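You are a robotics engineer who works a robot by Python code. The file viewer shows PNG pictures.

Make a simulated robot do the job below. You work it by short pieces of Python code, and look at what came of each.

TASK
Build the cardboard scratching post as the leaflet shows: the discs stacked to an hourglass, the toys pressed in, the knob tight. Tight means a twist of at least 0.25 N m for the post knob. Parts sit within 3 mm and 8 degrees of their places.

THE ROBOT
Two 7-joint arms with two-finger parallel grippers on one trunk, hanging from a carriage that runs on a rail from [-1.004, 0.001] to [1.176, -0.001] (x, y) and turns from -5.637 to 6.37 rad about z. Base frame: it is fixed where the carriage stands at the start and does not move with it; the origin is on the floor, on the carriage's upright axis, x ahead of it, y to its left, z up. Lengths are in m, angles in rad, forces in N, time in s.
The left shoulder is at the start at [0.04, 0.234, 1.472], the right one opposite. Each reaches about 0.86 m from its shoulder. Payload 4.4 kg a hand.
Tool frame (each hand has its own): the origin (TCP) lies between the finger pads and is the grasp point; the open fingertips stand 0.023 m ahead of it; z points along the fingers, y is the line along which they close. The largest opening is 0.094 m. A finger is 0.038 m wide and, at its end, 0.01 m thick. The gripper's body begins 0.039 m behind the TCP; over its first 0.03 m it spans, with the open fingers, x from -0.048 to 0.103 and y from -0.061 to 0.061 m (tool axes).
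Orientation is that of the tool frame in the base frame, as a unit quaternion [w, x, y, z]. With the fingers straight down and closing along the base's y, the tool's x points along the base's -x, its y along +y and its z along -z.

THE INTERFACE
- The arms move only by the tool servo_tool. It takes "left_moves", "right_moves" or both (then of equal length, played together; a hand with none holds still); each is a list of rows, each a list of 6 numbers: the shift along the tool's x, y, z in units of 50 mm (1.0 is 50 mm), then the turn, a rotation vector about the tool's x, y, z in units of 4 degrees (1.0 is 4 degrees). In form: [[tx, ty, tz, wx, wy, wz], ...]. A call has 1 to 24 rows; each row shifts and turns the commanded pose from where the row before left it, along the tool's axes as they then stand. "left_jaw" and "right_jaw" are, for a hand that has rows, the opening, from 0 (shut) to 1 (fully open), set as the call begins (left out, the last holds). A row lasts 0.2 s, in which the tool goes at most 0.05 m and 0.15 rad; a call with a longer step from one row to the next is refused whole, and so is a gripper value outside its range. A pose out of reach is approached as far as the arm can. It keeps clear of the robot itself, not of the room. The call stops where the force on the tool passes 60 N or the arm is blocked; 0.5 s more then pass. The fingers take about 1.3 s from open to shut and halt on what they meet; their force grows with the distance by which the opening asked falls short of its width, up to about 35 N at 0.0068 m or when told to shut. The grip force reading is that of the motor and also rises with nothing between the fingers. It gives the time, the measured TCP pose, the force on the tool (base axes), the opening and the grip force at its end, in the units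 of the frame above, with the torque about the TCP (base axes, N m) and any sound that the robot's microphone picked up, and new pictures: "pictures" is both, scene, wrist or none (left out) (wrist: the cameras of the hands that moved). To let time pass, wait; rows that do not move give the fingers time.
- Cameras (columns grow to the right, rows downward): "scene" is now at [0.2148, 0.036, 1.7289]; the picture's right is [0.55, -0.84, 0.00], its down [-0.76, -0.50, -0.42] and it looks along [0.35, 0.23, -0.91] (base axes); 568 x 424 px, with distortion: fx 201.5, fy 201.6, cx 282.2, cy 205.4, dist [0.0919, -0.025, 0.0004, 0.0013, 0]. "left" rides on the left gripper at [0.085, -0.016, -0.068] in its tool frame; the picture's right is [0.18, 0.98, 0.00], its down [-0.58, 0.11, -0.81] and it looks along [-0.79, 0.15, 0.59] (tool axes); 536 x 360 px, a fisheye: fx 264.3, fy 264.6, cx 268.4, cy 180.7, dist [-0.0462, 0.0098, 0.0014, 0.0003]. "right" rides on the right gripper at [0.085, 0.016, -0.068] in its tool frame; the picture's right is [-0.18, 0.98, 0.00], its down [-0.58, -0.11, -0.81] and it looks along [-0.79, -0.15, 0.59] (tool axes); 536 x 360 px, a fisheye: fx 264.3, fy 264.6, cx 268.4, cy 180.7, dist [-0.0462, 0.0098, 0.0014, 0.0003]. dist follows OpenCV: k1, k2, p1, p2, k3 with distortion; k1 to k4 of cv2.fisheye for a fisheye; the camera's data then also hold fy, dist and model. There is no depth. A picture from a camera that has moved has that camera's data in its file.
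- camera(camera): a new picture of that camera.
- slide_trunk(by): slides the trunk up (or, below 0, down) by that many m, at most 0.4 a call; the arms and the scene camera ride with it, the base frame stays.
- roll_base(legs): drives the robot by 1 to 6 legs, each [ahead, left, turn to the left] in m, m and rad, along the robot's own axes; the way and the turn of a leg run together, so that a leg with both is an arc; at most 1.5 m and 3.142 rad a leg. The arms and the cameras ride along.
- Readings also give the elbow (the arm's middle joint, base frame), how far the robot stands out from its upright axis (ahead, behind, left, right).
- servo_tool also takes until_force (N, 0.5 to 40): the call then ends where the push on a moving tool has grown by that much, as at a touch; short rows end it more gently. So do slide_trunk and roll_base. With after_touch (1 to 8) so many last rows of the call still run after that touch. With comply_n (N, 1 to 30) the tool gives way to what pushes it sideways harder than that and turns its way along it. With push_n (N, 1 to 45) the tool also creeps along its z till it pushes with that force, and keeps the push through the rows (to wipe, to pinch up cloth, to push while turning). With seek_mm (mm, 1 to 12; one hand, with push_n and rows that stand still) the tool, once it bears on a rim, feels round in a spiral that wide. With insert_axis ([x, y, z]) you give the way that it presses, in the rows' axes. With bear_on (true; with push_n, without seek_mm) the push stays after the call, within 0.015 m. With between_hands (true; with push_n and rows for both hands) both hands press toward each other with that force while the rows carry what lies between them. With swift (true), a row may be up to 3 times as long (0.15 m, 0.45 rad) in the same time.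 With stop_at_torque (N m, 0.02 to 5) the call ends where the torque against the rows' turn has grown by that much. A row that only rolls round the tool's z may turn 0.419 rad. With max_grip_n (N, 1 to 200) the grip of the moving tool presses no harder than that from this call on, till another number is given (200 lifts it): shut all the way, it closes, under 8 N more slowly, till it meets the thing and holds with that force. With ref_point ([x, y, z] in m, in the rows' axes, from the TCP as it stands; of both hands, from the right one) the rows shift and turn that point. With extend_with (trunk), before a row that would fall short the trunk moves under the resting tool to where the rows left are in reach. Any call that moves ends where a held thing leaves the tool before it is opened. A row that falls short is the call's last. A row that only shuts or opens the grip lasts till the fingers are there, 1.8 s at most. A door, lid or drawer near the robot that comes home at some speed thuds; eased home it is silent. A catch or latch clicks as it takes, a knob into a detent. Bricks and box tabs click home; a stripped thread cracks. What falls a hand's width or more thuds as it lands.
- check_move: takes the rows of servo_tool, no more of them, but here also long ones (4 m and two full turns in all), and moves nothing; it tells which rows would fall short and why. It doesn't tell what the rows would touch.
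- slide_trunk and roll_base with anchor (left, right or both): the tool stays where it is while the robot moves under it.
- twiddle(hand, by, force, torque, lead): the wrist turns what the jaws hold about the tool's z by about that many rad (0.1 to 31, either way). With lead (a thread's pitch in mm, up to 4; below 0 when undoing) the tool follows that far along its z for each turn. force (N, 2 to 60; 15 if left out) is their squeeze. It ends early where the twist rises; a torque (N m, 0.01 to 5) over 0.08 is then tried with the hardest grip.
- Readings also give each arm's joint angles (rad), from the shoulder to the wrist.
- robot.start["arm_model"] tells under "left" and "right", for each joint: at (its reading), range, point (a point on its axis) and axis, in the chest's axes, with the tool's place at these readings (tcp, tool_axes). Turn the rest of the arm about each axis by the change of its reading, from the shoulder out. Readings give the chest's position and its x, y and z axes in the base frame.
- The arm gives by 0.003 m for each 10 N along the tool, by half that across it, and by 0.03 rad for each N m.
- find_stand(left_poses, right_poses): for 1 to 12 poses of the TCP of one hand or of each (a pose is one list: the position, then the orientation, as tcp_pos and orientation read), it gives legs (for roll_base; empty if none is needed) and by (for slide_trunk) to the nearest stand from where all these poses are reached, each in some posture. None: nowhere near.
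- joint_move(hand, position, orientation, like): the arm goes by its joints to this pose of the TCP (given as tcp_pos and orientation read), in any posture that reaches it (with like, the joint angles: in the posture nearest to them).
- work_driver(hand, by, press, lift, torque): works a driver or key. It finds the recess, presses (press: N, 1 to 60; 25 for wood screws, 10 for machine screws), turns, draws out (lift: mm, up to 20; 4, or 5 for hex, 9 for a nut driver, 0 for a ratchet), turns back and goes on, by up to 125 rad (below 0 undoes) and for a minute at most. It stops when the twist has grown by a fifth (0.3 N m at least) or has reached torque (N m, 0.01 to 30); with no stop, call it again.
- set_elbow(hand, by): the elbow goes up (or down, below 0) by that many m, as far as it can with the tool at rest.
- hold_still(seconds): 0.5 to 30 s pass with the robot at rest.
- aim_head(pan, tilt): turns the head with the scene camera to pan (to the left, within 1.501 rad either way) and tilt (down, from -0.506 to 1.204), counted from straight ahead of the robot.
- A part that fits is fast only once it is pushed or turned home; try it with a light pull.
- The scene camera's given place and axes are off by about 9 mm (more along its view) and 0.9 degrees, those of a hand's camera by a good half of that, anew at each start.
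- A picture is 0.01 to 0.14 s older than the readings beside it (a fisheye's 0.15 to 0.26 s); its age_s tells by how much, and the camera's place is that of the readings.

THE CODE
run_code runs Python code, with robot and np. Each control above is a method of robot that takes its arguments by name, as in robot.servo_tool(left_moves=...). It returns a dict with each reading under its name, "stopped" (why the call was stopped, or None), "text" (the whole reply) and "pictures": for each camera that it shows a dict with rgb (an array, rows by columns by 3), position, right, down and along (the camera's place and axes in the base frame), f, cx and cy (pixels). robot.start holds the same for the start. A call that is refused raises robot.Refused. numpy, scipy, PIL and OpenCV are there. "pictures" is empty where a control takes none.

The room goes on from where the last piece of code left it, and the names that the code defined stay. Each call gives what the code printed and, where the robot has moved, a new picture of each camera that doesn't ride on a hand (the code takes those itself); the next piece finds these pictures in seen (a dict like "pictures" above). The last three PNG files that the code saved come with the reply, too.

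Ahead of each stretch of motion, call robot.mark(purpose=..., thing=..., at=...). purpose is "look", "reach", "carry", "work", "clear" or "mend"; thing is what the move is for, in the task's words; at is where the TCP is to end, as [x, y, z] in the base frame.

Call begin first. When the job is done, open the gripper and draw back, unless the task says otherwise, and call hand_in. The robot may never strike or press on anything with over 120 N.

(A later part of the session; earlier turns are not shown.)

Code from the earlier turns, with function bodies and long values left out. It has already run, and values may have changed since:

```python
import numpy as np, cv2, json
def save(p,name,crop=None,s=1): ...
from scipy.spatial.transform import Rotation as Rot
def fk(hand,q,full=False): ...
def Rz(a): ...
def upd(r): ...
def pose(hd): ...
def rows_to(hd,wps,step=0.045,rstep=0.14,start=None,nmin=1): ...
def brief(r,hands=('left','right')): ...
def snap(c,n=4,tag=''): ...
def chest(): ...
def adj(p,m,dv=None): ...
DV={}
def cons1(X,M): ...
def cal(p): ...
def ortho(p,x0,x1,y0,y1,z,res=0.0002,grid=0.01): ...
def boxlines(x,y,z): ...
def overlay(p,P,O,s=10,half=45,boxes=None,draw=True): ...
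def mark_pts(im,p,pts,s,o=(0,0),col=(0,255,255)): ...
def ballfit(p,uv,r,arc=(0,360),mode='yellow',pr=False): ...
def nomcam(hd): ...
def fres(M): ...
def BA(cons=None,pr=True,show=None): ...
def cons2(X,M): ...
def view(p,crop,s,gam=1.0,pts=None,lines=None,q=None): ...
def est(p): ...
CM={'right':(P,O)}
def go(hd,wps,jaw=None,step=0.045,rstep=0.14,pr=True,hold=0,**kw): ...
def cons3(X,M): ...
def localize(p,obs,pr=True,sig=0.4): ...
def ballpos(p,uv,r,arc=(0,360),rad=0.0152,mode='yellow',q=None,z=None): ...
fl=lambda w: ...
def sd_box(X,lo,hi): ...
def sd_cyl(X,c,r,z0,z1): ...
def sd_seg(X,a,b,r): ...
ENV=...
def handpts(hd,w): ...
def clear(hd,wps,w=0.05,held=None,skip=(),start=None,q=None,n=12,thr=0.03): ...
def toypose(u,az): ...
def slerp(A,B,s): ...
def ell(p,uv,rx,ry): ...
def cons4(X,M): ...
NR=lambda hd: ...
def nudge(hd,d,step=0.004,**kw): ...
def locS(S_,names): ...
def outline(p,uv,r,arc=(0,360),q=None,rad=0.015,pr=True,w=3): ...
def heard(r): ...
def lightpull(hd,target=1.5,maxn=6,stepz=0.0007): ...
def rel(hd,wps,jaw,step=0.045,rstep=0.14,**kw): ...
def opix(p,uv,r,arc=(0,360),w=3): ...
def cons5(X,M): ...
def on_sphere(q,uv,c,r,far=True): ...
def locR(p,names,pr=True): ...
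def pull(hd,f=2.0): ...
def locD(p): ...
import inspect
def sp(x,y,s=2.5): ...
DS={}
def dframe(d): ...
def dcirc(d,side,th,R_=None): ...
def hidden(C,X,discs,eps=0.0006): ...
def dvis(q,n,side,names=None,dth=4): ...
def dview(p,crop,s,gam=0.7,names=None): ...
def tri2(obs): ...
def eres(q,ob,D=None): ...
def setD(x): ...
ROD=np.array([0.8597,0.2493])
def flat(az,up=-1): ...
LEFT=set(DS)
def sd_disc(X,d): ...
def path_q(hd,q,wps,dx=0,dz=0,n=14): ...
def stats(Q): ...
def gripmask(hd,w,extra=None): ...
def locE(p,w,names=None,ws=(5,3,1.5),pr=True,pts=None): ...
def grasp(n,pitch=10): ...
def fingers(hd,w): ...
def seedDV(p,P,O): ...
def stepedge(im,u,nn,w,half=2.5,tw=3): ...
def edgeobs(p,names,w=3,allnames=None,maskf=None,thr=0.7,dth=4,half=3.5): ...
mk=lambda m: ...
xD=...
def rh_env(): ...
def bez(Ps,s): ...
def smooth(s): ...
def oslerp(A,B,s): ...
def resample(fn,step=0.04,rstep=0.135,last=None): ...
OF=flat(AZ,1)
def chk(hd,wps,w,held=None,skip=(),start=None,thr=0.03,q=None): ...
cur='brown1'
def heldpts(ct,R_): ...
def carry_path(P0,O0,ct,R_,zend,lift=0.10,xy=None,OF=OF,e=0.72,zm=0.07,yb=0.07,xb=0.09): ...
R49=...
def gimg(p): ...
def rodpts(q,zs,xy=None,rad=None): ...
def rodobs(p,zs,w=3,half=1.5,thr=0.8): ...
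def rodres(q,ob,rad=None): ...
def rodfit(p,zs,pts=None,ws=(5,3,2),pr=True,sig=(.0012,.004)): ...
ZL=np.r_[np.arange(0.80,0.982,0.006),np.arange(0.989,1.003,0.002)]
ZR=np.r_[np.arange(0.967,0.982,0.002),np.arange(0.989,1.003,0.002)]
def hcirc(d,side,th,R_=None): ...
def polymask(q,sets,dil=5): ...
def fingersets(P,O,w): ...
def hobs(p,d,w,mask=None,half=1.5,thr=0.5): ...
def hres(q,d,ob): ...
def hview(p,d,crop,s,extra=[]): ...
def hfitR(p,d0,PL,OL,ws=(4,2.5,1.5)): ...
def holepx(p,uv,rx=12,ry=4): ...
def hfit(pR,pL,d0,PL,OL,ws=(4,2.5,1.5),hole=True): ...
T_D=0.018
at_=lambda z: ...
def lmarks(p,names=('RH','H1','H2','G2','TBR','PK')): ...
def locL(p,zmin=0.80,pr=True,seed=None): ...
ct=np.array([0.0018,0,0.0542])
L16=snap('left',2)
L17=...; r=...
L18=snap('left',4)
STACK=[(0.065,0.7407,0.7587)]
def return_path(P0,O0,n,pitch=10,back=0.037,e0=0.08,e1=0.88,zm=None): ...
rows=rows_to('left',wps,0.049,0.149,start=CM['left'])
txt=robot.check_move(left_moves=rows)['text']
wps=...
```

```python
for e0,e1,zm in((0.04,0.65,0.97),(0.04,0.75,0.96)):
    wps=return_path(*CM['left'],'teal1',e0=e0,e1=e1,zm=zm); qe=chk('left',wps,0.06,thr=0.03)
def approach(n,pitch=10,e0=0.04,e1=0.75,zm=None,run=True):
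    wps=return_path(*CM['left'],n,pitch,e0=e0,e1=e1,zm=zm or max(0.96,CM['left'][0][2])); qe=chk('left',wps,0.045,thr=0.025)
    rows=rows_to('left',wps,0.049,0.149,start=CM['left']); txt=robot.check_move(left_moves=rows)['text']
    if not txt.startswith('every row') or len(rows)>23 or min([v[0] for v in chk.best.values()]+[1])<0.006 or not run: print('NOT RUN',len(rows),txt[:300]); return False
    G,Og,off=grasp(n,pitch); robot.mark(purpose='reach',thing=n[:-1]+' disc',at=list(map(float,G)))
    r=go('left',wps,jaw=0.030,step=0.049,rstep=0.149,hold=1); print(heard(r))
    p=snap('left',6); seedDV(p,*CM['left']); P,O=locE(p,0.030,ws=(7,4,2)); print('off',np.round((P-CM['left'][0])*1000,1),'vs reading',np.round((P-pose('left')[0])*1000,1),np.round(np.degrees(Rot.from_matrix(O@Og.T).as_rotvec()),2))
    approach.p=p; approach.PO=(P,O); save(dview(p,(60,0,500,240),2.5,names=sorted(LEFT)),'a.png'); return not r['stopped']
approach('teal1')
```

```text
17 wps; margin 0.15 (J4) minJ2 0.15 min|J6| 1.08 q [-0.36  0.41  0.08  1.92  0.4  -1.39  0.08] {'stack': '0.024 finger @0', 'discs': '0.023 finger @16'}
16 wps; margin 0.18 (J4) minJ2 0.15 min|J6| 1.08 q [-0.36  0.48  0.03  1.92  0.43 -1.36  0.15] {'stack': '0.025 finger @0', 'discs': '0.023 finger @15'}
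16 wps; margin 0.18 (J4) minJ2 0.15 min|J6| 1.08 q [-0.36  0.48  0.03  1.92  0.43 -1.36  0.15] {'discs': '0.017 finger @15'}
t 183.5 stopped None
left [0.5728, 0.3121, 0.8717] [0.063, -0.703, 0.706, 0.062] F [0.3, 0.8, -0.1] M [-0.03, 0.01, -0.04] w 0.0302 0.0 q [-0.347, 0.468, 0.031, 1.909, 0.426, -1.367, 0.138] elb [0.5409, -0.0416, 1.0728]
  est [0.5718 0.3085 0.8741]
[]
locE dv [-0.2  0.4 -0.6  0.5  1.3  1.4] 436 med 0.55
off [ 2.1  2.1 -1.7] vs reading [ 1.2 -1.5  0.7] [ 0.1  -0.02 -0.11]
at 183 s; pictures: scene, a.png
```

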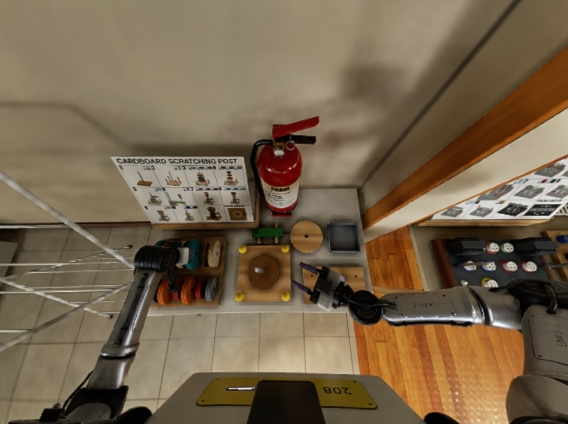

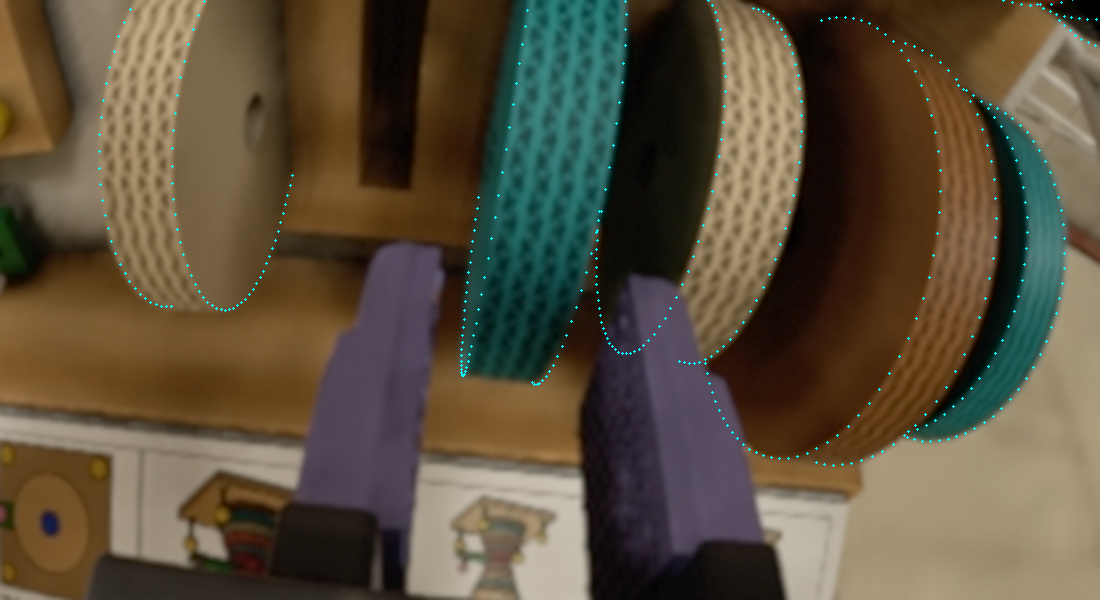

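```python
def pick(n,pitch=10):
    global ct,cur
    CM['left']=approach.PO; G,Og,off=grasp(n,pitch)
    robot.mark(purpose='reach',thing=n[:-1]+' disc',at=list(map(float,G)))
    r=go('left',[(G-Og[:,2]*0.027,Og,0.016),(G,Og,0.014)],pr=False)
    if r['stopped'] or np.linalg.norm(r['left_wrist_force'])>4: brief(r,('left',)); return False
    r=go('left',[],jaw=0.0,max_grip_n=20,pr=False); brief(r,('left',))
    p=snap('left',4); seedDV(p,*CM['left']); P,O=locE(p,0.018,ws=(5,3,2)); print('grasp off',np.round((P-G)*1000,1),np.round(np.degrees(Rot.from_matrix(O@Og.T).as_rotvec()),2))
    pick.p=p; save(dview(p,(60,0,500,240),2.5,names=sorted(LEFT)),'a.png')
    if not 0.0155<r['left_gripper_width']<0.0195: return False
    CM['left']=(P,O); cur=n; ct=O.T@(DS[n][:3]-P); print('ct',ct); ct[1]=0; LEFT.discard(n); return True
ZH=1.0205
def carry(lift=0.10,**kw):
    P,O=CM['left']; R_=DS[cur][3]; wps=carry_path(P,O,ct,R_,ZH,lift=lift,**kw)
    chk('left',wps,0.018,heldpts(ct,R_),skip=('rack','table'),thr=0.025)
    rows=rows_to('left',wps,0.049,0.149,start=CM['left']); txt=robot.check_move(left_moves=rows)['text']
    if not txt.startswith('every row') or len(rows)>23 or min([v[0] for v in chk.best.values()]+[1])<0.003: print('NOT RUN',len(rows),txt[:300]); return False
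    robot.mark(purpose='carry',thing=cur[:-1]+' disc',at=list(map(float,wps[-1][0])))
    r=go('left',wps,step=0.049,rstep=0.149,hold=1); print(heard(r)); return not r['stopped']
def measure(hole=True):
    pL=snap('left',6); pR=snap('right',6); DV[pR['id']]=DV[R49['id']].copy()
    if hole: rodfit(pR,np.r_[np.arange(0.967,0.982,0.002),np.arange(0.989,0.999,0.002)],ws=(2.5,1.5),sig=(.0008,.002))
    P1,O1=locL(pL,max(0.80,STACK[-1][2]+0.03)); c=P1+O1@ct; print('left est',np.round((c[:2]-ROD)*1000,1),'z %.4f'%c[2],np.round(np.degrees(Rot.from_matrix(O1@OF.T).as_rotvec()),2))
    d=hfit(pR,pL,np.r_[c,DS[cur][3]-0.0004,0.0177,O1[0,1],O1[1,1]],P1,O1,hole=hole); print('ct now',np.round(O1.T@(d[:3]-P1),4))
    measure.v=(P1,O1,d,pL,pR); save(hview(pR,d,(240,0,420,110),6,[rodpts(cal(pR),ZR)]),'b.png'); save(view(pL,(0,0,400,240),2.5,0.8,lines=[rodpts(cal(pL),ZL)]),'c.png'); return d
if pick('teal1') and carry(): d=measure()
```

```text
t 186.0 stopped None
left [0.571, 0.3171, 0.8379] [0.064, -0.703, 0.705, 0.06] F [-0.1, -0.1, 0.4] M [-0.02, 0.03, 0.0] w 0.0174 20.7 q [-0.319, 0.447, 0.003, 1.787, 0.415, -1.274, 0.105] elb [0.5497, -0.0316, 1.0653]
locE dv [ 0.6 -0.3 -1.3 -0.3  2.4 -0.2] 337 med 0.57
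grasp off [ 0.2  0.5 -1.1] [ 0.11 -0.22 -0.25]
ct [0.0004 0.0005 0.0549]
20 wps; margin 0.10 (J4) minJ2 0.35 min|J6| 1.10 q [-0.55  0.35 -0.96  2.07 -1.88 -1.12  0.1 ] {'discs': '0.014 finger @0', 'rod': '0.016 held @19'}
t 190.7 stopped None
left [0.8666, 0.1985, 1.0233] [-0.037, -0.037, 0.707, 0.705] F [-0.1, -0.5, -1.7] M [-0.02, -0.03, 0.0] w 0.0173 20.6 q [-0.553, 0.344, -0.949, 2.089, -1.868, -1.107, 0.079] elb [0.6098, -0.1299, 1.0796]
  est [0.8658 0.1948 1.0205]
[]
rodfit dv [-0.1 -0.7  0.   0.2 -0.1  0.7  7.8  3.3] 27 med 0.12 []
rodfit dv [-1.8  0.6 -1.3 -2.7  3.8  0.   8.   3.3] 52 med 0.41 [-0.3  0.3 -0.1  0.2  0.3  0.  -0.3  0.1  0.4 -0.2 -0.1 -0.3]
left est [0.3 3. ] z 1.0212 [-0.38  0.17 -0.01]
disc off [-0.4  2.1] z 1.0218 (dzL -0.5) R 58.6 T 17.7 tilt [ 0.46 -0.02] 133 63 med 0.09 0.27 hole res [0.06 0.02] a 7.9
ct now [0.0012 0.0005 0.0541]
at 191 s; pictures: scene, a.png, b.png, c.png
```

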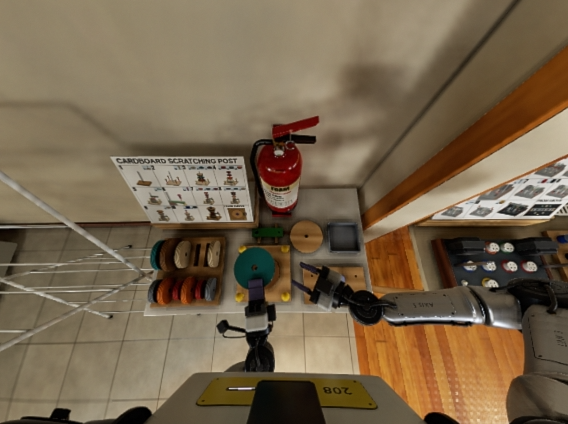

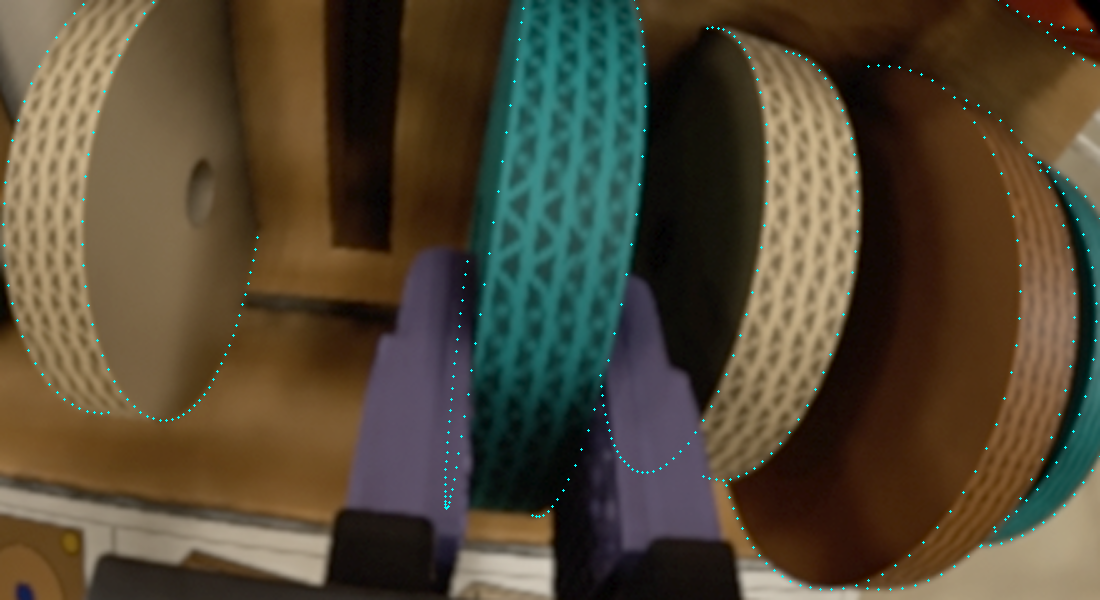

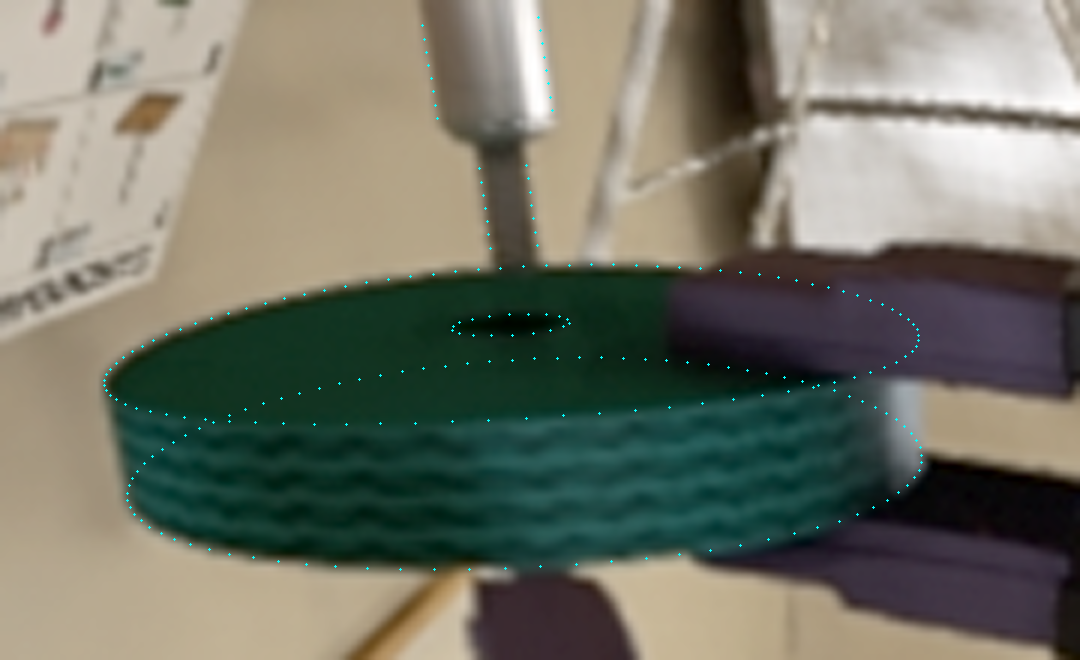

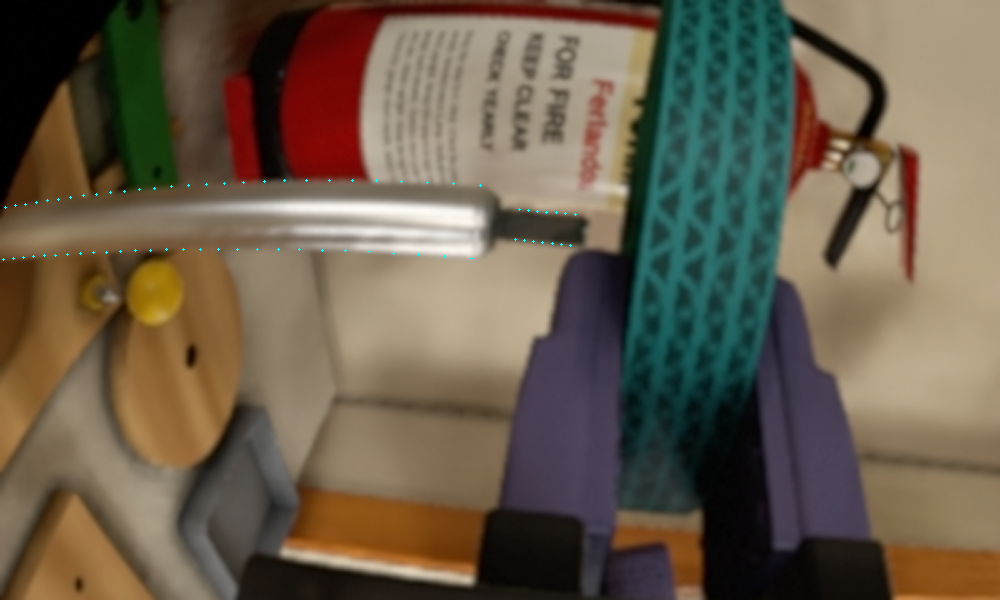

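```python
BIAS=np.array([0.0005,0.0])
def thread(d=None,zend=0.975,f=6):
    P1,O1=measure.v[:2]; d=measure.v[2] if d is None else d
    CM['left']=(P1,O1); sh=np.r_[ROD+BIAS-d[:2],0]; z=d[2]
    robot.mark(purpose='carry',thing=cur[:-1]+' disc',at=list(map(float,P1+sh+[0,0,relz()[0]-z])))
    dz1=-0.008 if z>1.01 else 0
    w=[(P1+sh+[0,0,dz1],O1,0.005),(P1+sh+[0,0,zend-z],O1,0.005)]
    r=go('left',w,until_force=f,comply_n=1.5); print(heard(r)); thread.z=z+CM['left'][0][2]-P1[2]; print('z',thread.z); return not r['stopped']
def relz():
    zt=STACK[-1][2]; z=max(0.804,zt+0.029); return z,max(0.024,min(0.085,2*(z-zt-0.017)))
def lower(backd=None):
    z,w=relz(); P,O=CM['left']; R_=DS[cur][3]
    if thread.z-z>0.001:
        r=go('left',[(P+[0,0,z-thread.z],O,0.016)],comply_n=1.5); print(heard(r))
        if r['stopped'] or abs(r['left_wrist_force'][2])>5: return False
    P,O=CM['left']; Pb=P-O[:,2]*(backd or R_-ct[2]+0.023+0.014); Pb[2]=P[2]+0.001
    robot.mark(purpose='clear',thing=cur[:-1]+' disc',at=list(map(float,Pb)))
    rows=[[0.]*6]+rows_to('left',[(Pb,O)],0.015,start=CM['left'])
    r=upd(robot.servo_tool(left_moves=rows,left_jaw=w/0.094)); brief(r,('left',)); print(heard(r)); CM['left']=(Pb,O)
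    zt=STACK[-1][2]; STACK.append((R_,zt,zt+T_D))
    p=snap('left',4); lower.p=p; save(view(p,(0,0,536,240),2,0.8),'a.png'); return not r['stopped']
print(relz())
if thread(): pass
L=snap('left',2); save(view(L,(0,0,536,240),2,0.8),'b.png')
```

```text
(0.804, 0.05660000000000001)
t 193.0 stopped None
left [0.8688, 0.1954, 0.9773] [-0.037, -0.037, 0.707, 0.705] F [0.6, 0.2, -0.7] M [-0.04, -0.01, -0.06] w 0.0173 20.8 q [-0.518, 0.335, -0.953, 1.936, -1.901, -1.147, 0.211] elb [0.6109, -0.119, 1.0706]
  est [0.8683 0.1946 0.9756]
[]
z 0.9757764938810678
at 193 s; pictures: scene, b.png
```

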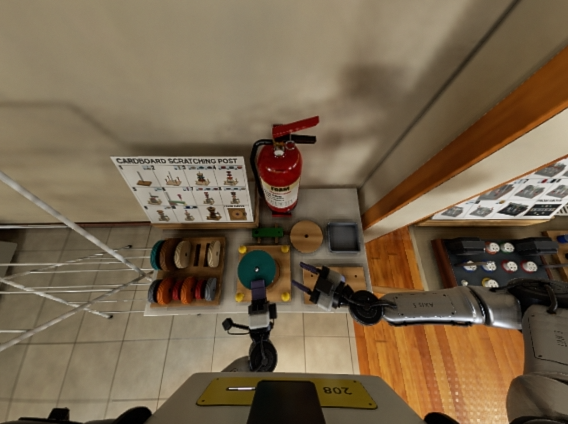

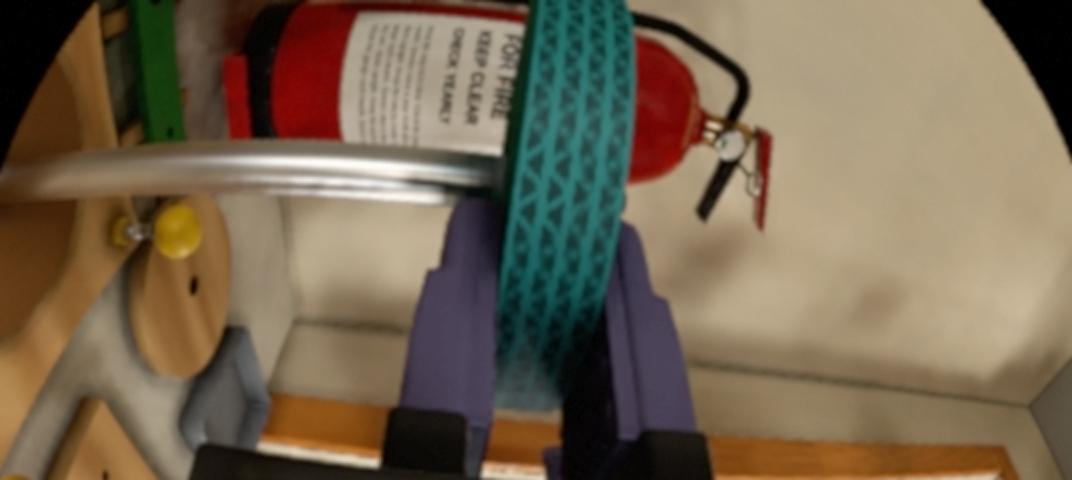

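```python
if lower():
    save(view(lower.p,(0,0,536,240),2,0.8),'b.png'); approach('cream1')
```

```text
t 195.7 stopped None
left [0.8687, 0.1966, 0.8046] [-0.037, -0.039, 0.706, 0.706] F [0.3, -0.8, -0.7] M [-0.01, 0.01, 0.0] w 0.0173 20.7 q [-0.314, 0.18, -0.991, 1.204, -1.991, -1.321, 0.705] elb [0.672, -0.0551, 1.0337]
  est [0.8682 0.1958 0.8029]
[]
t 197.6 stopped None
left [0.8744, 0.1555, 0.8078] [-0.037, -0.039, 0.706, 0.706] F [-0.3, -0.4, 0.0] M [-0.04, 0.04, 0.01] w 0.0561 0.0 q [-0.368, 0.176, -1.021, 1.19, -2.023, -1.386, 0.717] elb [0.6705, -0.0774, 1.0417]
[]
16 wps; margin 0.20 (J4) minJ2 0.18 min|J6| 1.19 q [-0.32  0.32 -0.08  1.95  0.24 -1.42  0.21] {'stack': '0.015 finger @0', 'discs': '0.018 finger @15'}
t 201.4 stopped None
left [0.6534, 0.3092, 0.8679] [0.061, -0.704, 0.705, 0.062] F [0.7, 0.3, -0.1] M [0.0, -0.03, 0.03] w 0.0303 0.1 q [-0.325, 0.321, -0.082, 1.963, 0.237, -1.426, 0.208] elb [0.5955, -0.0398, 1.047]
  est [0.6558 0.3091 0.8632]
[]
locE dv [ 0.5  1.7 -2.9  5.9  2.   1.9] 348 med 0.41
off [-0.6  0.   1.9] vs reading [ 1.8 -0.1 -2.8] [ 0.37  0.19 -0.06]
at 201 s; pictures: scene, b.png, a.png
```

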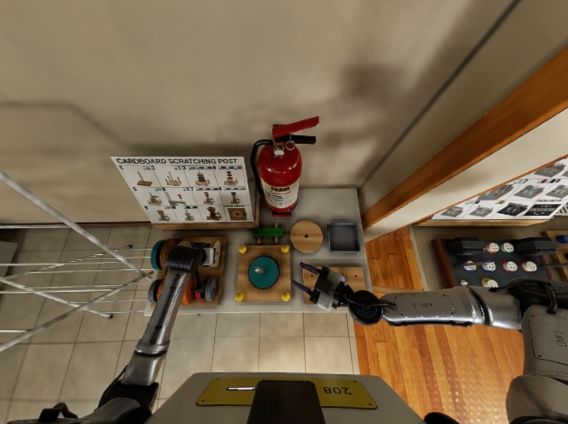

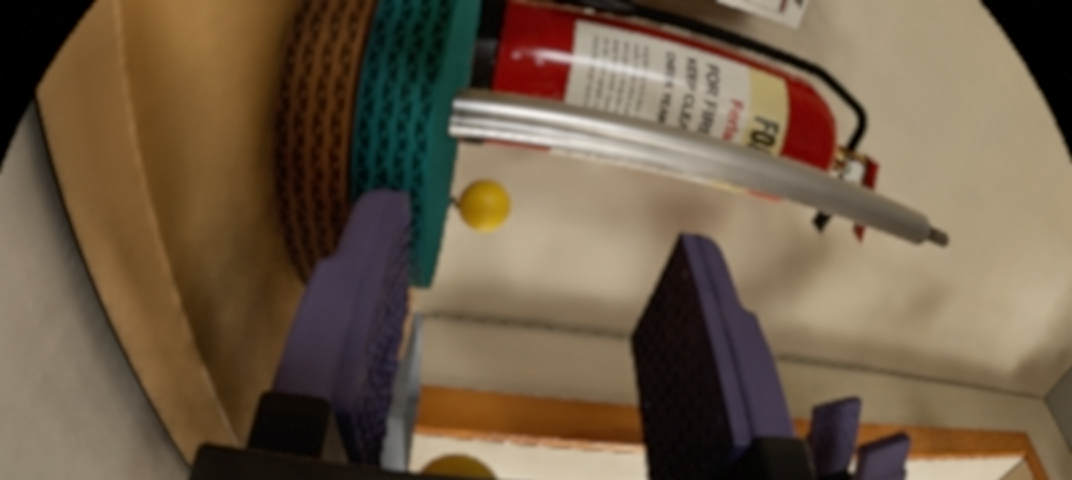

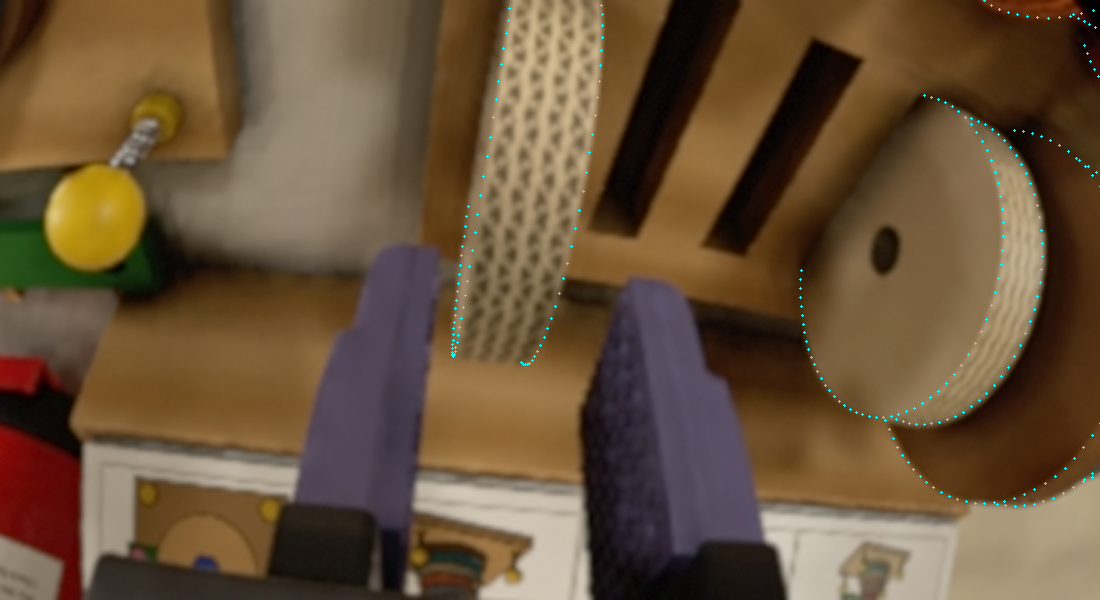

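```python
if pick('cream1') and carry(lift=0.07): d=measure()
```

```text
t 203.9 stopped None
left [0.6573, 0.3146, 0.8283] [-0.064, 0.704, -0.704, -0.061] F [0.1, 0.8, 0.9] M [-0.02, -0.03, -0.01] w 0.0173 20.6 q [-0.297, 0.3, -0.105, 1.827, 0.225, -1.318, 0.188] elb [0.6041, -0.0311, 1.0429]
locE dv [-1.1  0.5 -0.9  3.3  0.5 -3.5] 152 med 0.47
grasp off [ 0.4 -1.2 -0.3] [ 0.27 -0.33 -0.44]
ct [-0.001   0.0007  0.0509]
20 wps; margin 0.17 (J4) minJ2 0.30 min|J6| 1.15 q [-0.51  0.38 -1.    2.08 -1.84 -1.16  0.08] {'rod': '0.010 held @19'}
t 208.6 stopped None
left [0.8654, 0.2042, 1.0229] [-0.04, -0.038, 0.708, 0.704] F [-0.4, -0.2, -0.4] M [-0.02, 0.02, 0.01] w 0.0173 20.4 q [-0.485, 0.377, -1.011, 2.086, -1.808, -1.176, 0.049] elb [0.6002, -0.1076, 1.0709]
  est [0.864  0.1986 1.0205]
[]
rodfit dv [-0.2 -0.8  0.   0.1 -0.   0.8  7.8  3.3] 27 med 0.08 []
rodfit dv [-2.2  0.5 -1.3 -2.8  2.3 -1.9  8.   3.3] 51 med 0.41 [-0.2  0.2  0.   0.1  0.  -0.  -0.2  0.2  0.5 -0.2 -0.1 -0.2]
left est [-0.1  4.4] z 1.0200 [-0.56  0.32  0.36]
disc off [-0.6  4.2] z 1.0215 (dzL -0.5) R 52.9 T 17.6 tilt [ 0.66 -0.45] 137 55 med 0.11 0.54 hole res [ 0.   -0.09] a 7.7
ct now [-0.0005  0.0015  0.0508]
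at 209 s; pictures: scene, a.png, b.png, c.png
```

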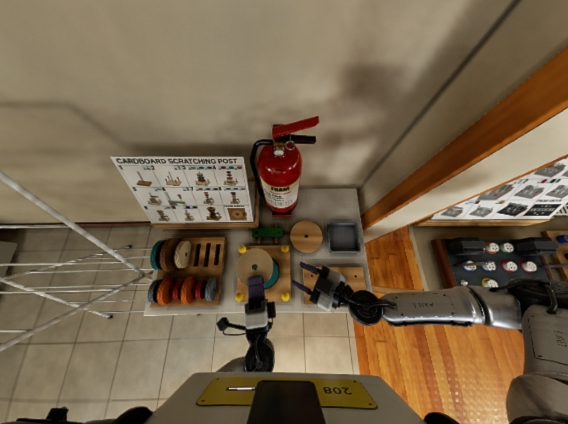

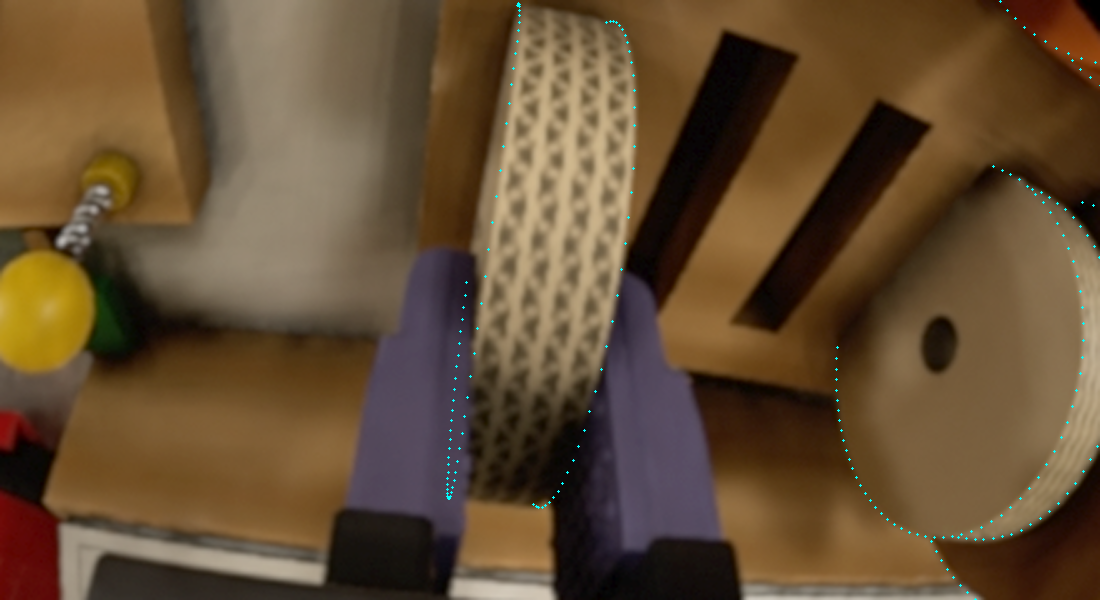

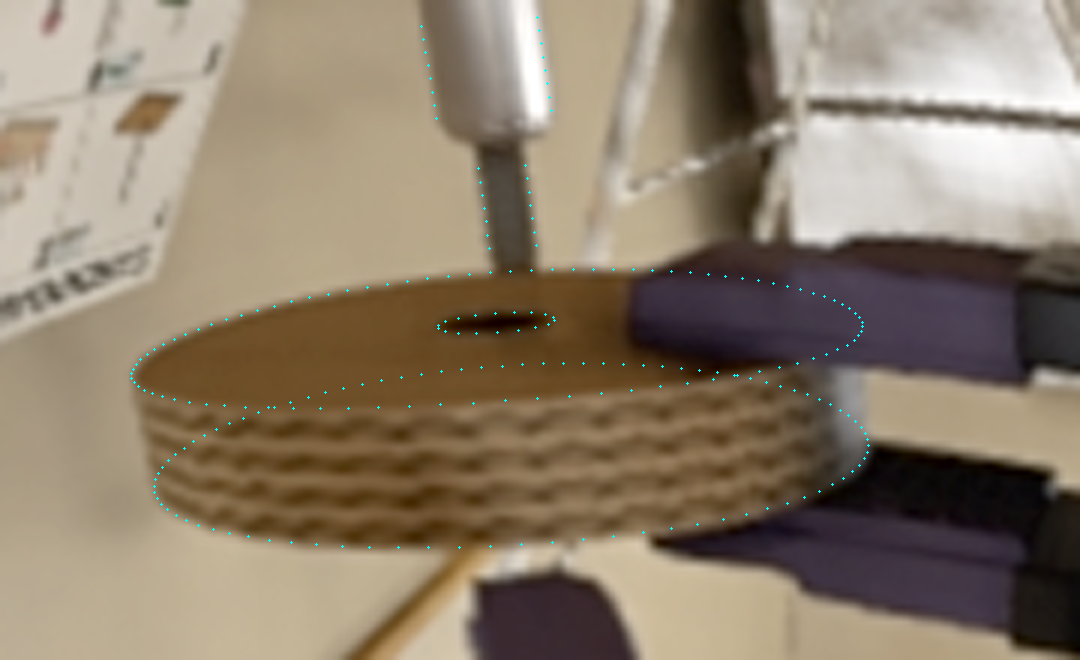

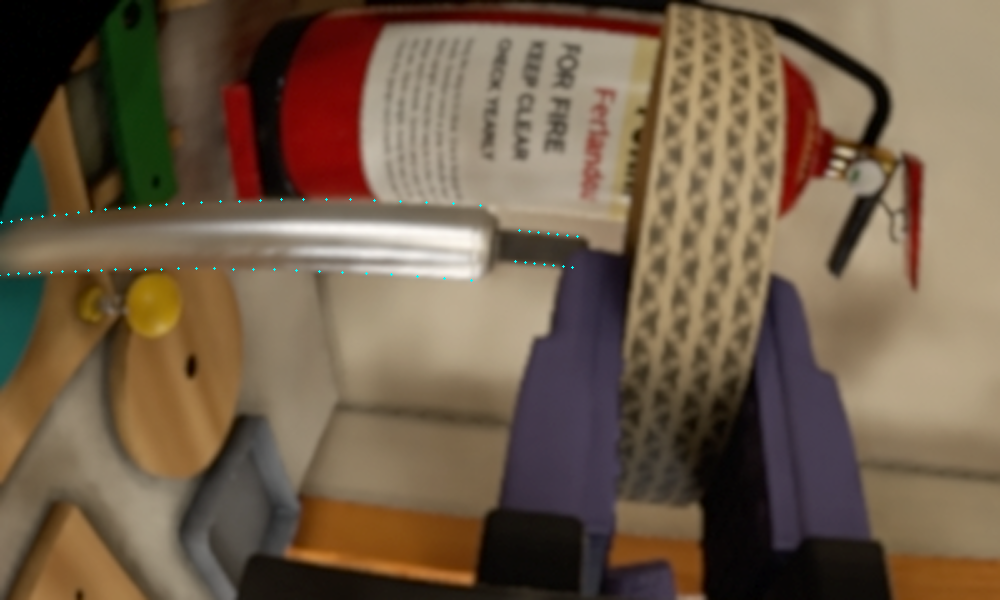

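```python
ok=thread() and lower()
if ok:
    save(view(lower.p,(0,0,536,240),2,0.8),'b.png')
    for pitch in(10,20,30):
        G,Og,off=grasp('orange1',pitch); wps=return_path(*CM['left'],'orange1',pitch,e0=0.04,e1=0.75,zm=0.94); qe=chk('left',wps,0.03,thr=0.025)
        SK={'orange1'}; qe=chk('left',[(G,Og)],0.03,start=wps[-1],q=qe,thr=0.025)
        c_=Og.T@(DS['orange1'][:3]-G); w2=carry_path(G,Og,c_,0.047,ZH,lift=0.08); chk('left',w2,0.018,heldpts(c_,0.047),skip=('rack','table'),start=(G,Og),q=qe,thr=0.025); SK=set()
```

```text
t 210.9 stopped None
left [0.8668, 0.2001, 0.9753] [-0.041, -0.038, 0.708, 0.704] F [-0.6, 0.6, 0.2] M [-0.04, 0.01, 0.0] w 0.0173 20.9 q [-0.459, 0.365, -1.012, 1.932, -1.845, -1.21, 0.185] elb [0.6054, -0.1004, 1.0656]
  est [0.8656 0.1989 0.9729]
[]
z 0.9739158793270803
t 213.5 stopped None
left [0.8671, 0.1989, 0.808] [-0.043, -0.04, 0.706, 0.705] F [-2.4, -0.7, 0.1] M [-0.06, -0.01, 0.14] w 0.0173 20.0 q [-0.286, 0.197, -1.042, 1.21, -1.932, -1.356, 0.681] elb [0.6653, -0.0463, 1.0331]
  est [0.8659 0.1977 0.8056]
[]
t 215.2 stopped None
left [0.8716, 0.1601, 0.8073] [-0.043, -0.041, 0.707, 0.704] F [0.6, -0.6, 0.7] M [0.01, 0.02, 0.02] w 0.0242 0.0 q [-0.337, 0.19, -1.068, 1.196, -1.963, -1.412, 0.695] elb [0.6678, -0.0665, 1.0406]
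[]
16 wps; margin 0.17 (J4) minJ2 0.19 min|J6| 0.98 q [-0.73  0.8  -0.17  2.04  0.37 -0.98  0.56] {'stack': '0.016 finger @0', 'discs': '0.013 finger @15'}
1 wps; margin 0.43 (J1) minJ2 0.75 min|J6| 0.92 q [-0.65  0.75 -0.23  1.91  0.36 -0.92  0.52] {'discs': '0.007 finger @0'}
20 wps; margin 0.10 (J4) minJ2 0.39 min|J6| 0.92 q [-0.47  0.39 -1.03  2.08 -1.81 -1.19  0.06] {'discs': '0.014 finger @0', 'rod': '0.014 held @19'}
16 wps; margin 0.19 (J4) minJ2 0.19 min|J6| 0.73 q [-0.77  0.93 -0.32  2.03  0.06 -0.73  0.94] {'stack': '0.016 finger @0', 'discs': '0.013 finger @15'}
1 wps; margin 0.38 (J1) minJ2 0.87 min|J6| 0.69 q [-0.66  0.87 -0.39  1.91  0.08 -0.69  0.89] {'discs': '0.007 finger @0'}
19 wps; margin 0.13 (J4) minJ2 0.40 min|J6| 0.69 q [-0.45  0.4  -1.04  2.08 -1.8  -1.21  0.06] {'discs': '0.014 finger @0', 'rod': '0.014 held @18'}
15 wps; margin 0.22 (J4) minJ2 0.19 min|J6| 0.60 q [-0.8   0.95 -0.42  1.99 -0.39 -0.6   1.34] {'stack': '0.016 finger @0', 'discs': '0.013 finger @14'}
1 wps; margin 0.35 (J1) minJ2 0.90 min|J6| 0.56 q [-0.68  0.9  -0.48  1.87 -0.36 -0.56  1.3 ] {'discs': '0.007 finger @0'}
19 wps; margin 0.17 (J4) minJ2 0.41 min|J6| 0.56 q [-0.44  0.41 -1.06  2.08 -1.79 -1.23  0.05] {'discs': '0.014 finger @0', 'rackF': '0.019 elbow @2', 'rod': '0.014 held @18'}
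at 215 s; pictures: scene, a.png, b.png
```

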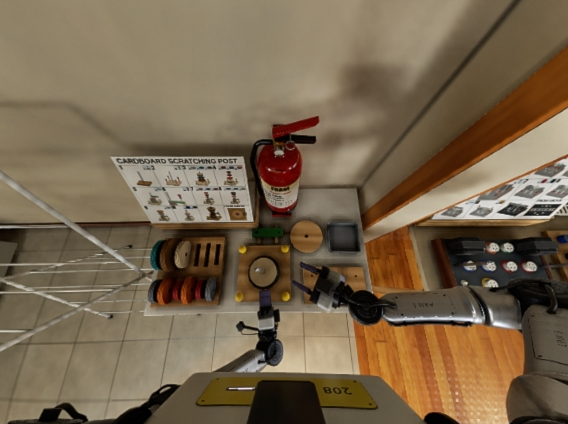

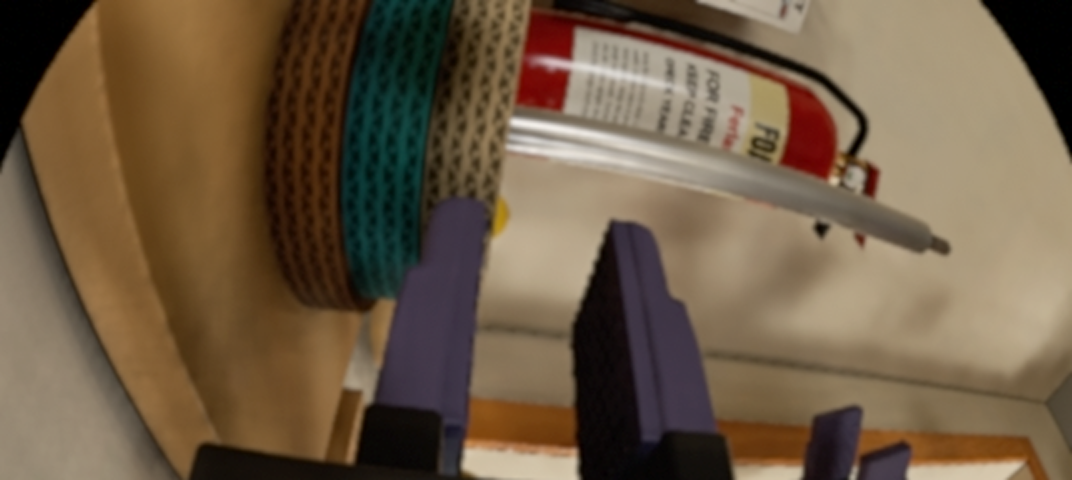

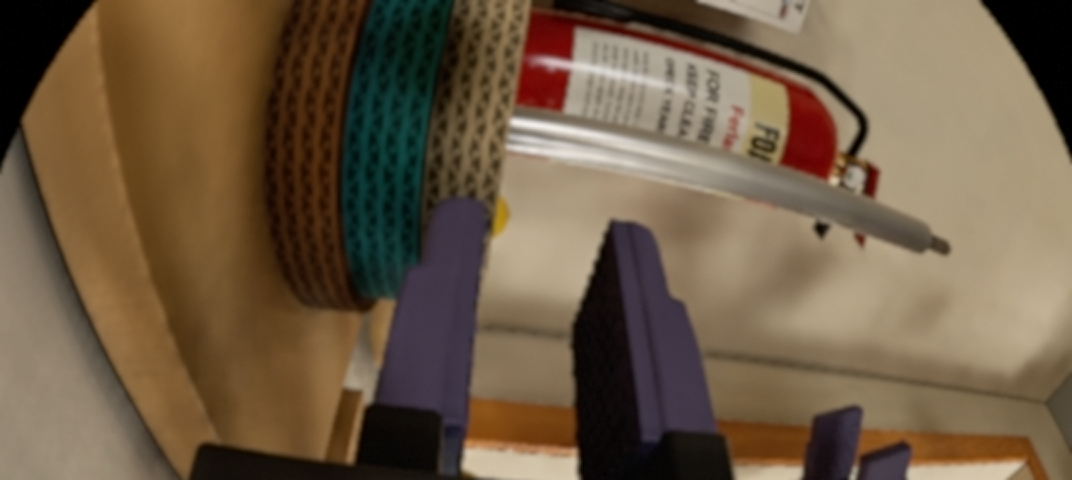

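```python
def trial(n,pitch,e1=0.75,zm=0.95,lift=0.08,thr=0.07,start=None,q=None):
    global SK
    skip=[e for e in ENV if e not in('rackF','rackB','discs','leaf')]
    st=start or CM['left']; G,Og,off=grasp(n,pitch); wps=return_path(*st,n,pitch,e0=0.04,e1=e1,zm=zm); print(n,pitch,e1); SK={n}
    qe=chk('left',wps+[(G,Og)],0.03,thr=thr,skip=skip,start=st,q=q); c,hh=chest(); print('    elbow',Rz(hh)@fk('left',qe,True)[2][3]+c)
    R_=DS[n][3]; c_=Og.T@(DS[n][:3]-G); w2=carry_path(G,Og,c_,R_,ZH,lift=lift); qe=chk('left',w2,0.018,heldpts(c_,R_),skip=skip,start=(G,Og),q=qe,thr=thr); SK=set(); return qe
for n,pitch,e1 in(('orange1',0,0.75),('orange1',-10,0.75),('orange1',0,0.6),('grey2',0,0.6),('grey2',-10,0.6),('teal2',10,0.65)): trial(n,pitch,e1)
```

```text
orange1 0 0.75
18 wps; margin 0.16 (J4) minJ2 0.19 min|J6| 1.24 q [-0.58  0.54 -0.05  1.88  0.44 -1.24  0.22] {'discs': '0.007 finger @17'}
    elbow [ 0.5185 -0.105   1.109 ]
20 wps; margin 0.08 (J4) minJ2 0.38 min|J6| 1.16 q [-0.49  0.38 -1.01  2.08 -1.82 -1.17  0.07] {'discs': '0.014 finger @0'}
orange1 -10 0.75
19 wps; margin 0.17 (J4) minJ2 0.19 min|J6| 1.29 q [-0.48  0.35  0.1   1.83  0.37 -1.54  0.01] {'discs': '0.007 finger @18'}
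    elbow [ 0.5783 -0.0874  1.0688]
21 wps; margin 0.08 (J4) minJ2 0.35 min|J6| 1.15 q [-0.5   0.38 -1.    2.08 -1.82 -1.16  0.07] {'discs': '0.014 finger @0'}
orange1 0 0.6
19 wps; margin 0.15 (J4) minJ2 0.19 min|J6| 1.28 q [-0.58  0.42  0.06  1.88  0.4  -1.3   0.09] {'discs': '0.007 finger @18'}
    elbow [ 0.5548 -0.1158  1.0929]
20 wps; margin 0.08 (J4) minJ2 0.32 min|J6| 1.04 q [-0.57  0.32 -0.9   2.08 -1.89 -1.06  0.1 ] {'discs': '0.014 finger @0'}
grey2 0 0.6
20 wps; margin 0.16 (J4) minJ2 0.19 min|J6| 1.09 q [-0.59  0.68  0.09  1.64  0.7  -1.09 -0.02] {'rackF': '0.010 body @19', 'discs': '0.004 finger @19'}
    elbow [ 0.4719 -0.0875  1.1373]
20 wps; margin 0.11 (J4) minJ2 0.28 min|J6| 0.95 q [-0.62  0.28 -0.83  2.08 -1.92 -0.98  0.12] {'rackF': '0.010 body @1', 'discs': '0.010 finger @0'}
grey2 -10 0.6
21 wps; margin 0.17 (J4) minJ2 0.19 min|J6| 1.29 q [-0.45  0.5   0.25  1.58  0.55 -1.43 -0.2 ] {'rackF': '0.010 body @20', 'discs': '0.004 finger @20'}
    elbow [ 0.5249 -0.0665  1.0881]
21 wps; margin 0.09 (J4) minJ2 0.26 min|J6| 0.92 q [-0.64  0.26 -0.81  2.08 -1.94 -0.96  0.13] {'rackF': '0.011 body @0', 'discs': '0.010 finger @0'}
teal2 10 0.65
19 wps; margin 0.19 (J4) minJ2 0.19 min|J6| 0.98 q [-0.32  0.85 -0.14  1.59  0.79 -0.98  0.14] {'rackF': '-0.000 elbow @17', 'discs': '0.004 finger @18', 'rackB': '0.011 body @18'}
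    elbow [ 0.4323 -0.0024  1.1484]
20 wps; margin 0.11 (J4) minJ2 0.37 min|J6| 0.98 q [-0.53  0.37 -1.    2.08 -1.86 -1.16  0.08] {'leaf': '0.061 held @0', 'rackF': '-0.015 elbow @2', 'rackB': '0.012 body @0', 'discs': '-0.004 held @5'}
at 215 s; pictures: none, as the robot has not moved
```

```python
approach('orange1',pitch=-3,e1=0.65,zm=0.95)
```

```text
18 wps; margin 0.15 (J4) minJ2 0.19 min|J6| 1.28 q [-0.58  0.42  0.1   1.99  0.42 -1.47  0.1 ] {'stack': '0.012 finger @0', 'discs': '0.018 finger @17'}
t 219.4 stopped None
left [0.5727, 0.1959, 0.8515] [-0.016, -0.705, 0.709, -0.021] F [-0.7, -0.2, 0.5] M [0.01, -0.02, -0.04] w 0.0306 0.1 q [-0.567, 0.424, 0.101, 1.979, 0.428, -1.468, 0.086] elb [0.5548, -0.1092, 1.0921]
  est [0.5714 0.1939 0.8524]
[]
locE dv [-1.4 -0.1 -1.3 -0.7 -3.9 -3.1] 637 med 0.57
off [ 1.8  2.3 -1. ] vs reading [ 0.5  0.3 -0.1] [-0.11 -0.66 -0.48]
at 219 s; pictures: scene, a.png
```

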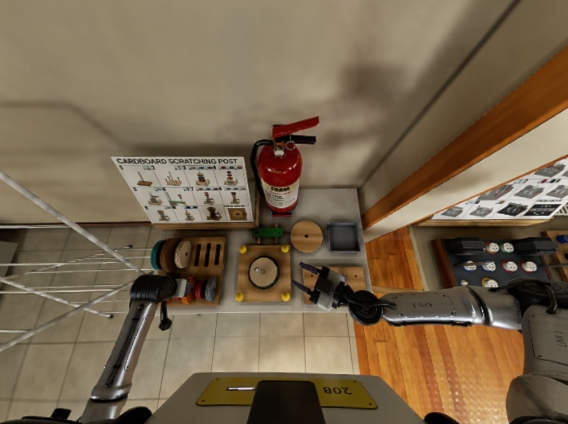

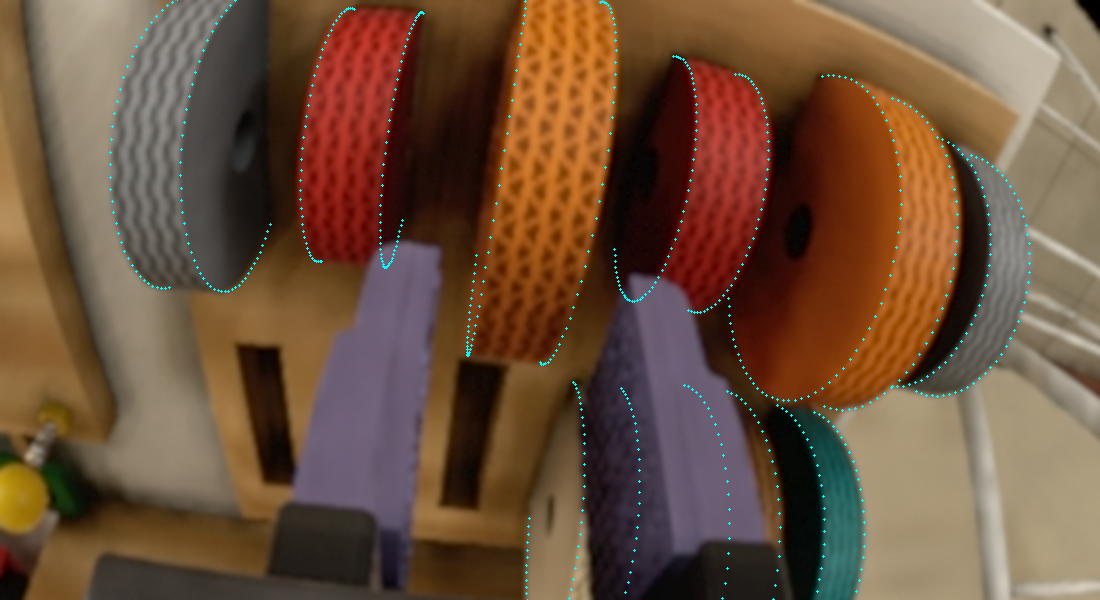

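```python
AIM=ROD+[0.0005,-0.0025]; ZH=1.0215
if pick('orange1',-3) and carry(lift=0.085,xy=AIM,yb=0.09): d=measure()
```

```text
t 221.9 stopped None
left [0.5722, 0.1935, 0.8157] [0.019, 0.707, -0.706, 0.018] F [0.8, 0.2, 0.2] M [-0.01, -0.06, -0.03] w 0.0172 20.7 q [-0.546, 0.401, 0.07, 1.866, 0.393, -1.375, 0.07] elb [0.5636, -0.1066, 1.0878]
locE dv [ 0.7 -0.9 -1.8 -1.6  3.1 -2.2] 525 med 0.57
grasp off [ 0.1  0.1 -0.2] [-0.14  0.32  0.04]
ct [ 0.     -0.0001  0.0448]
21 wps; margin 0.08 (J4) minJ2 0.35 min|J6| 1.10 q [-0.53  0.35 -0.96  2.08 -1.86 -1.12  0.08] {'discs': '0.014 finger @0', 'rod': '0.012 held @20'}
t 226.7 stopped None
left [0.8665, 0.2024, 1.0223] [-0.039, -0.039, 0.705, 0.707] F [-0.6, -0.2, 0.8] M [0.0, 0.01, 0.01] w 0.0172 20.2 q [-0.539, 0.346, -0.949, 2.08, -1.864, -1.114, 0.084] elb [0.6071, -0.1251, 1.076]
  est [0.8649 0.2022 1.0215]
[]
rodfit dv [-0.2 -1.   0.   0.1 -0.   0.9  7.8  3.4] 27 med 0.09 []
rodfit dv [-1.9  0.1 -0.6 -3.4  4.2 -0.3  7.9  3.3] 53 med 0.38 [-0.3  0.1  0.   0.1  0.1  0.1 -0.2  0.   0.5 -0.4 -0.2 -0.1]
left est [-0.8 -2.8] z 1.0213 [0.06 0.27 0.28]
disc off [-2.5 -3.6] z 1.0223 (dzL -0.7) R 47.3 T 17.4 tilt [ 0.1  -0.67] 126 96 med 0.19 0.35 hole res [ 0.05 -0.01] a 8.9
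ct now [0.0018 0.001  0.0443]
at 227 s; pictures: scene, a.png, b.png, c.png
```

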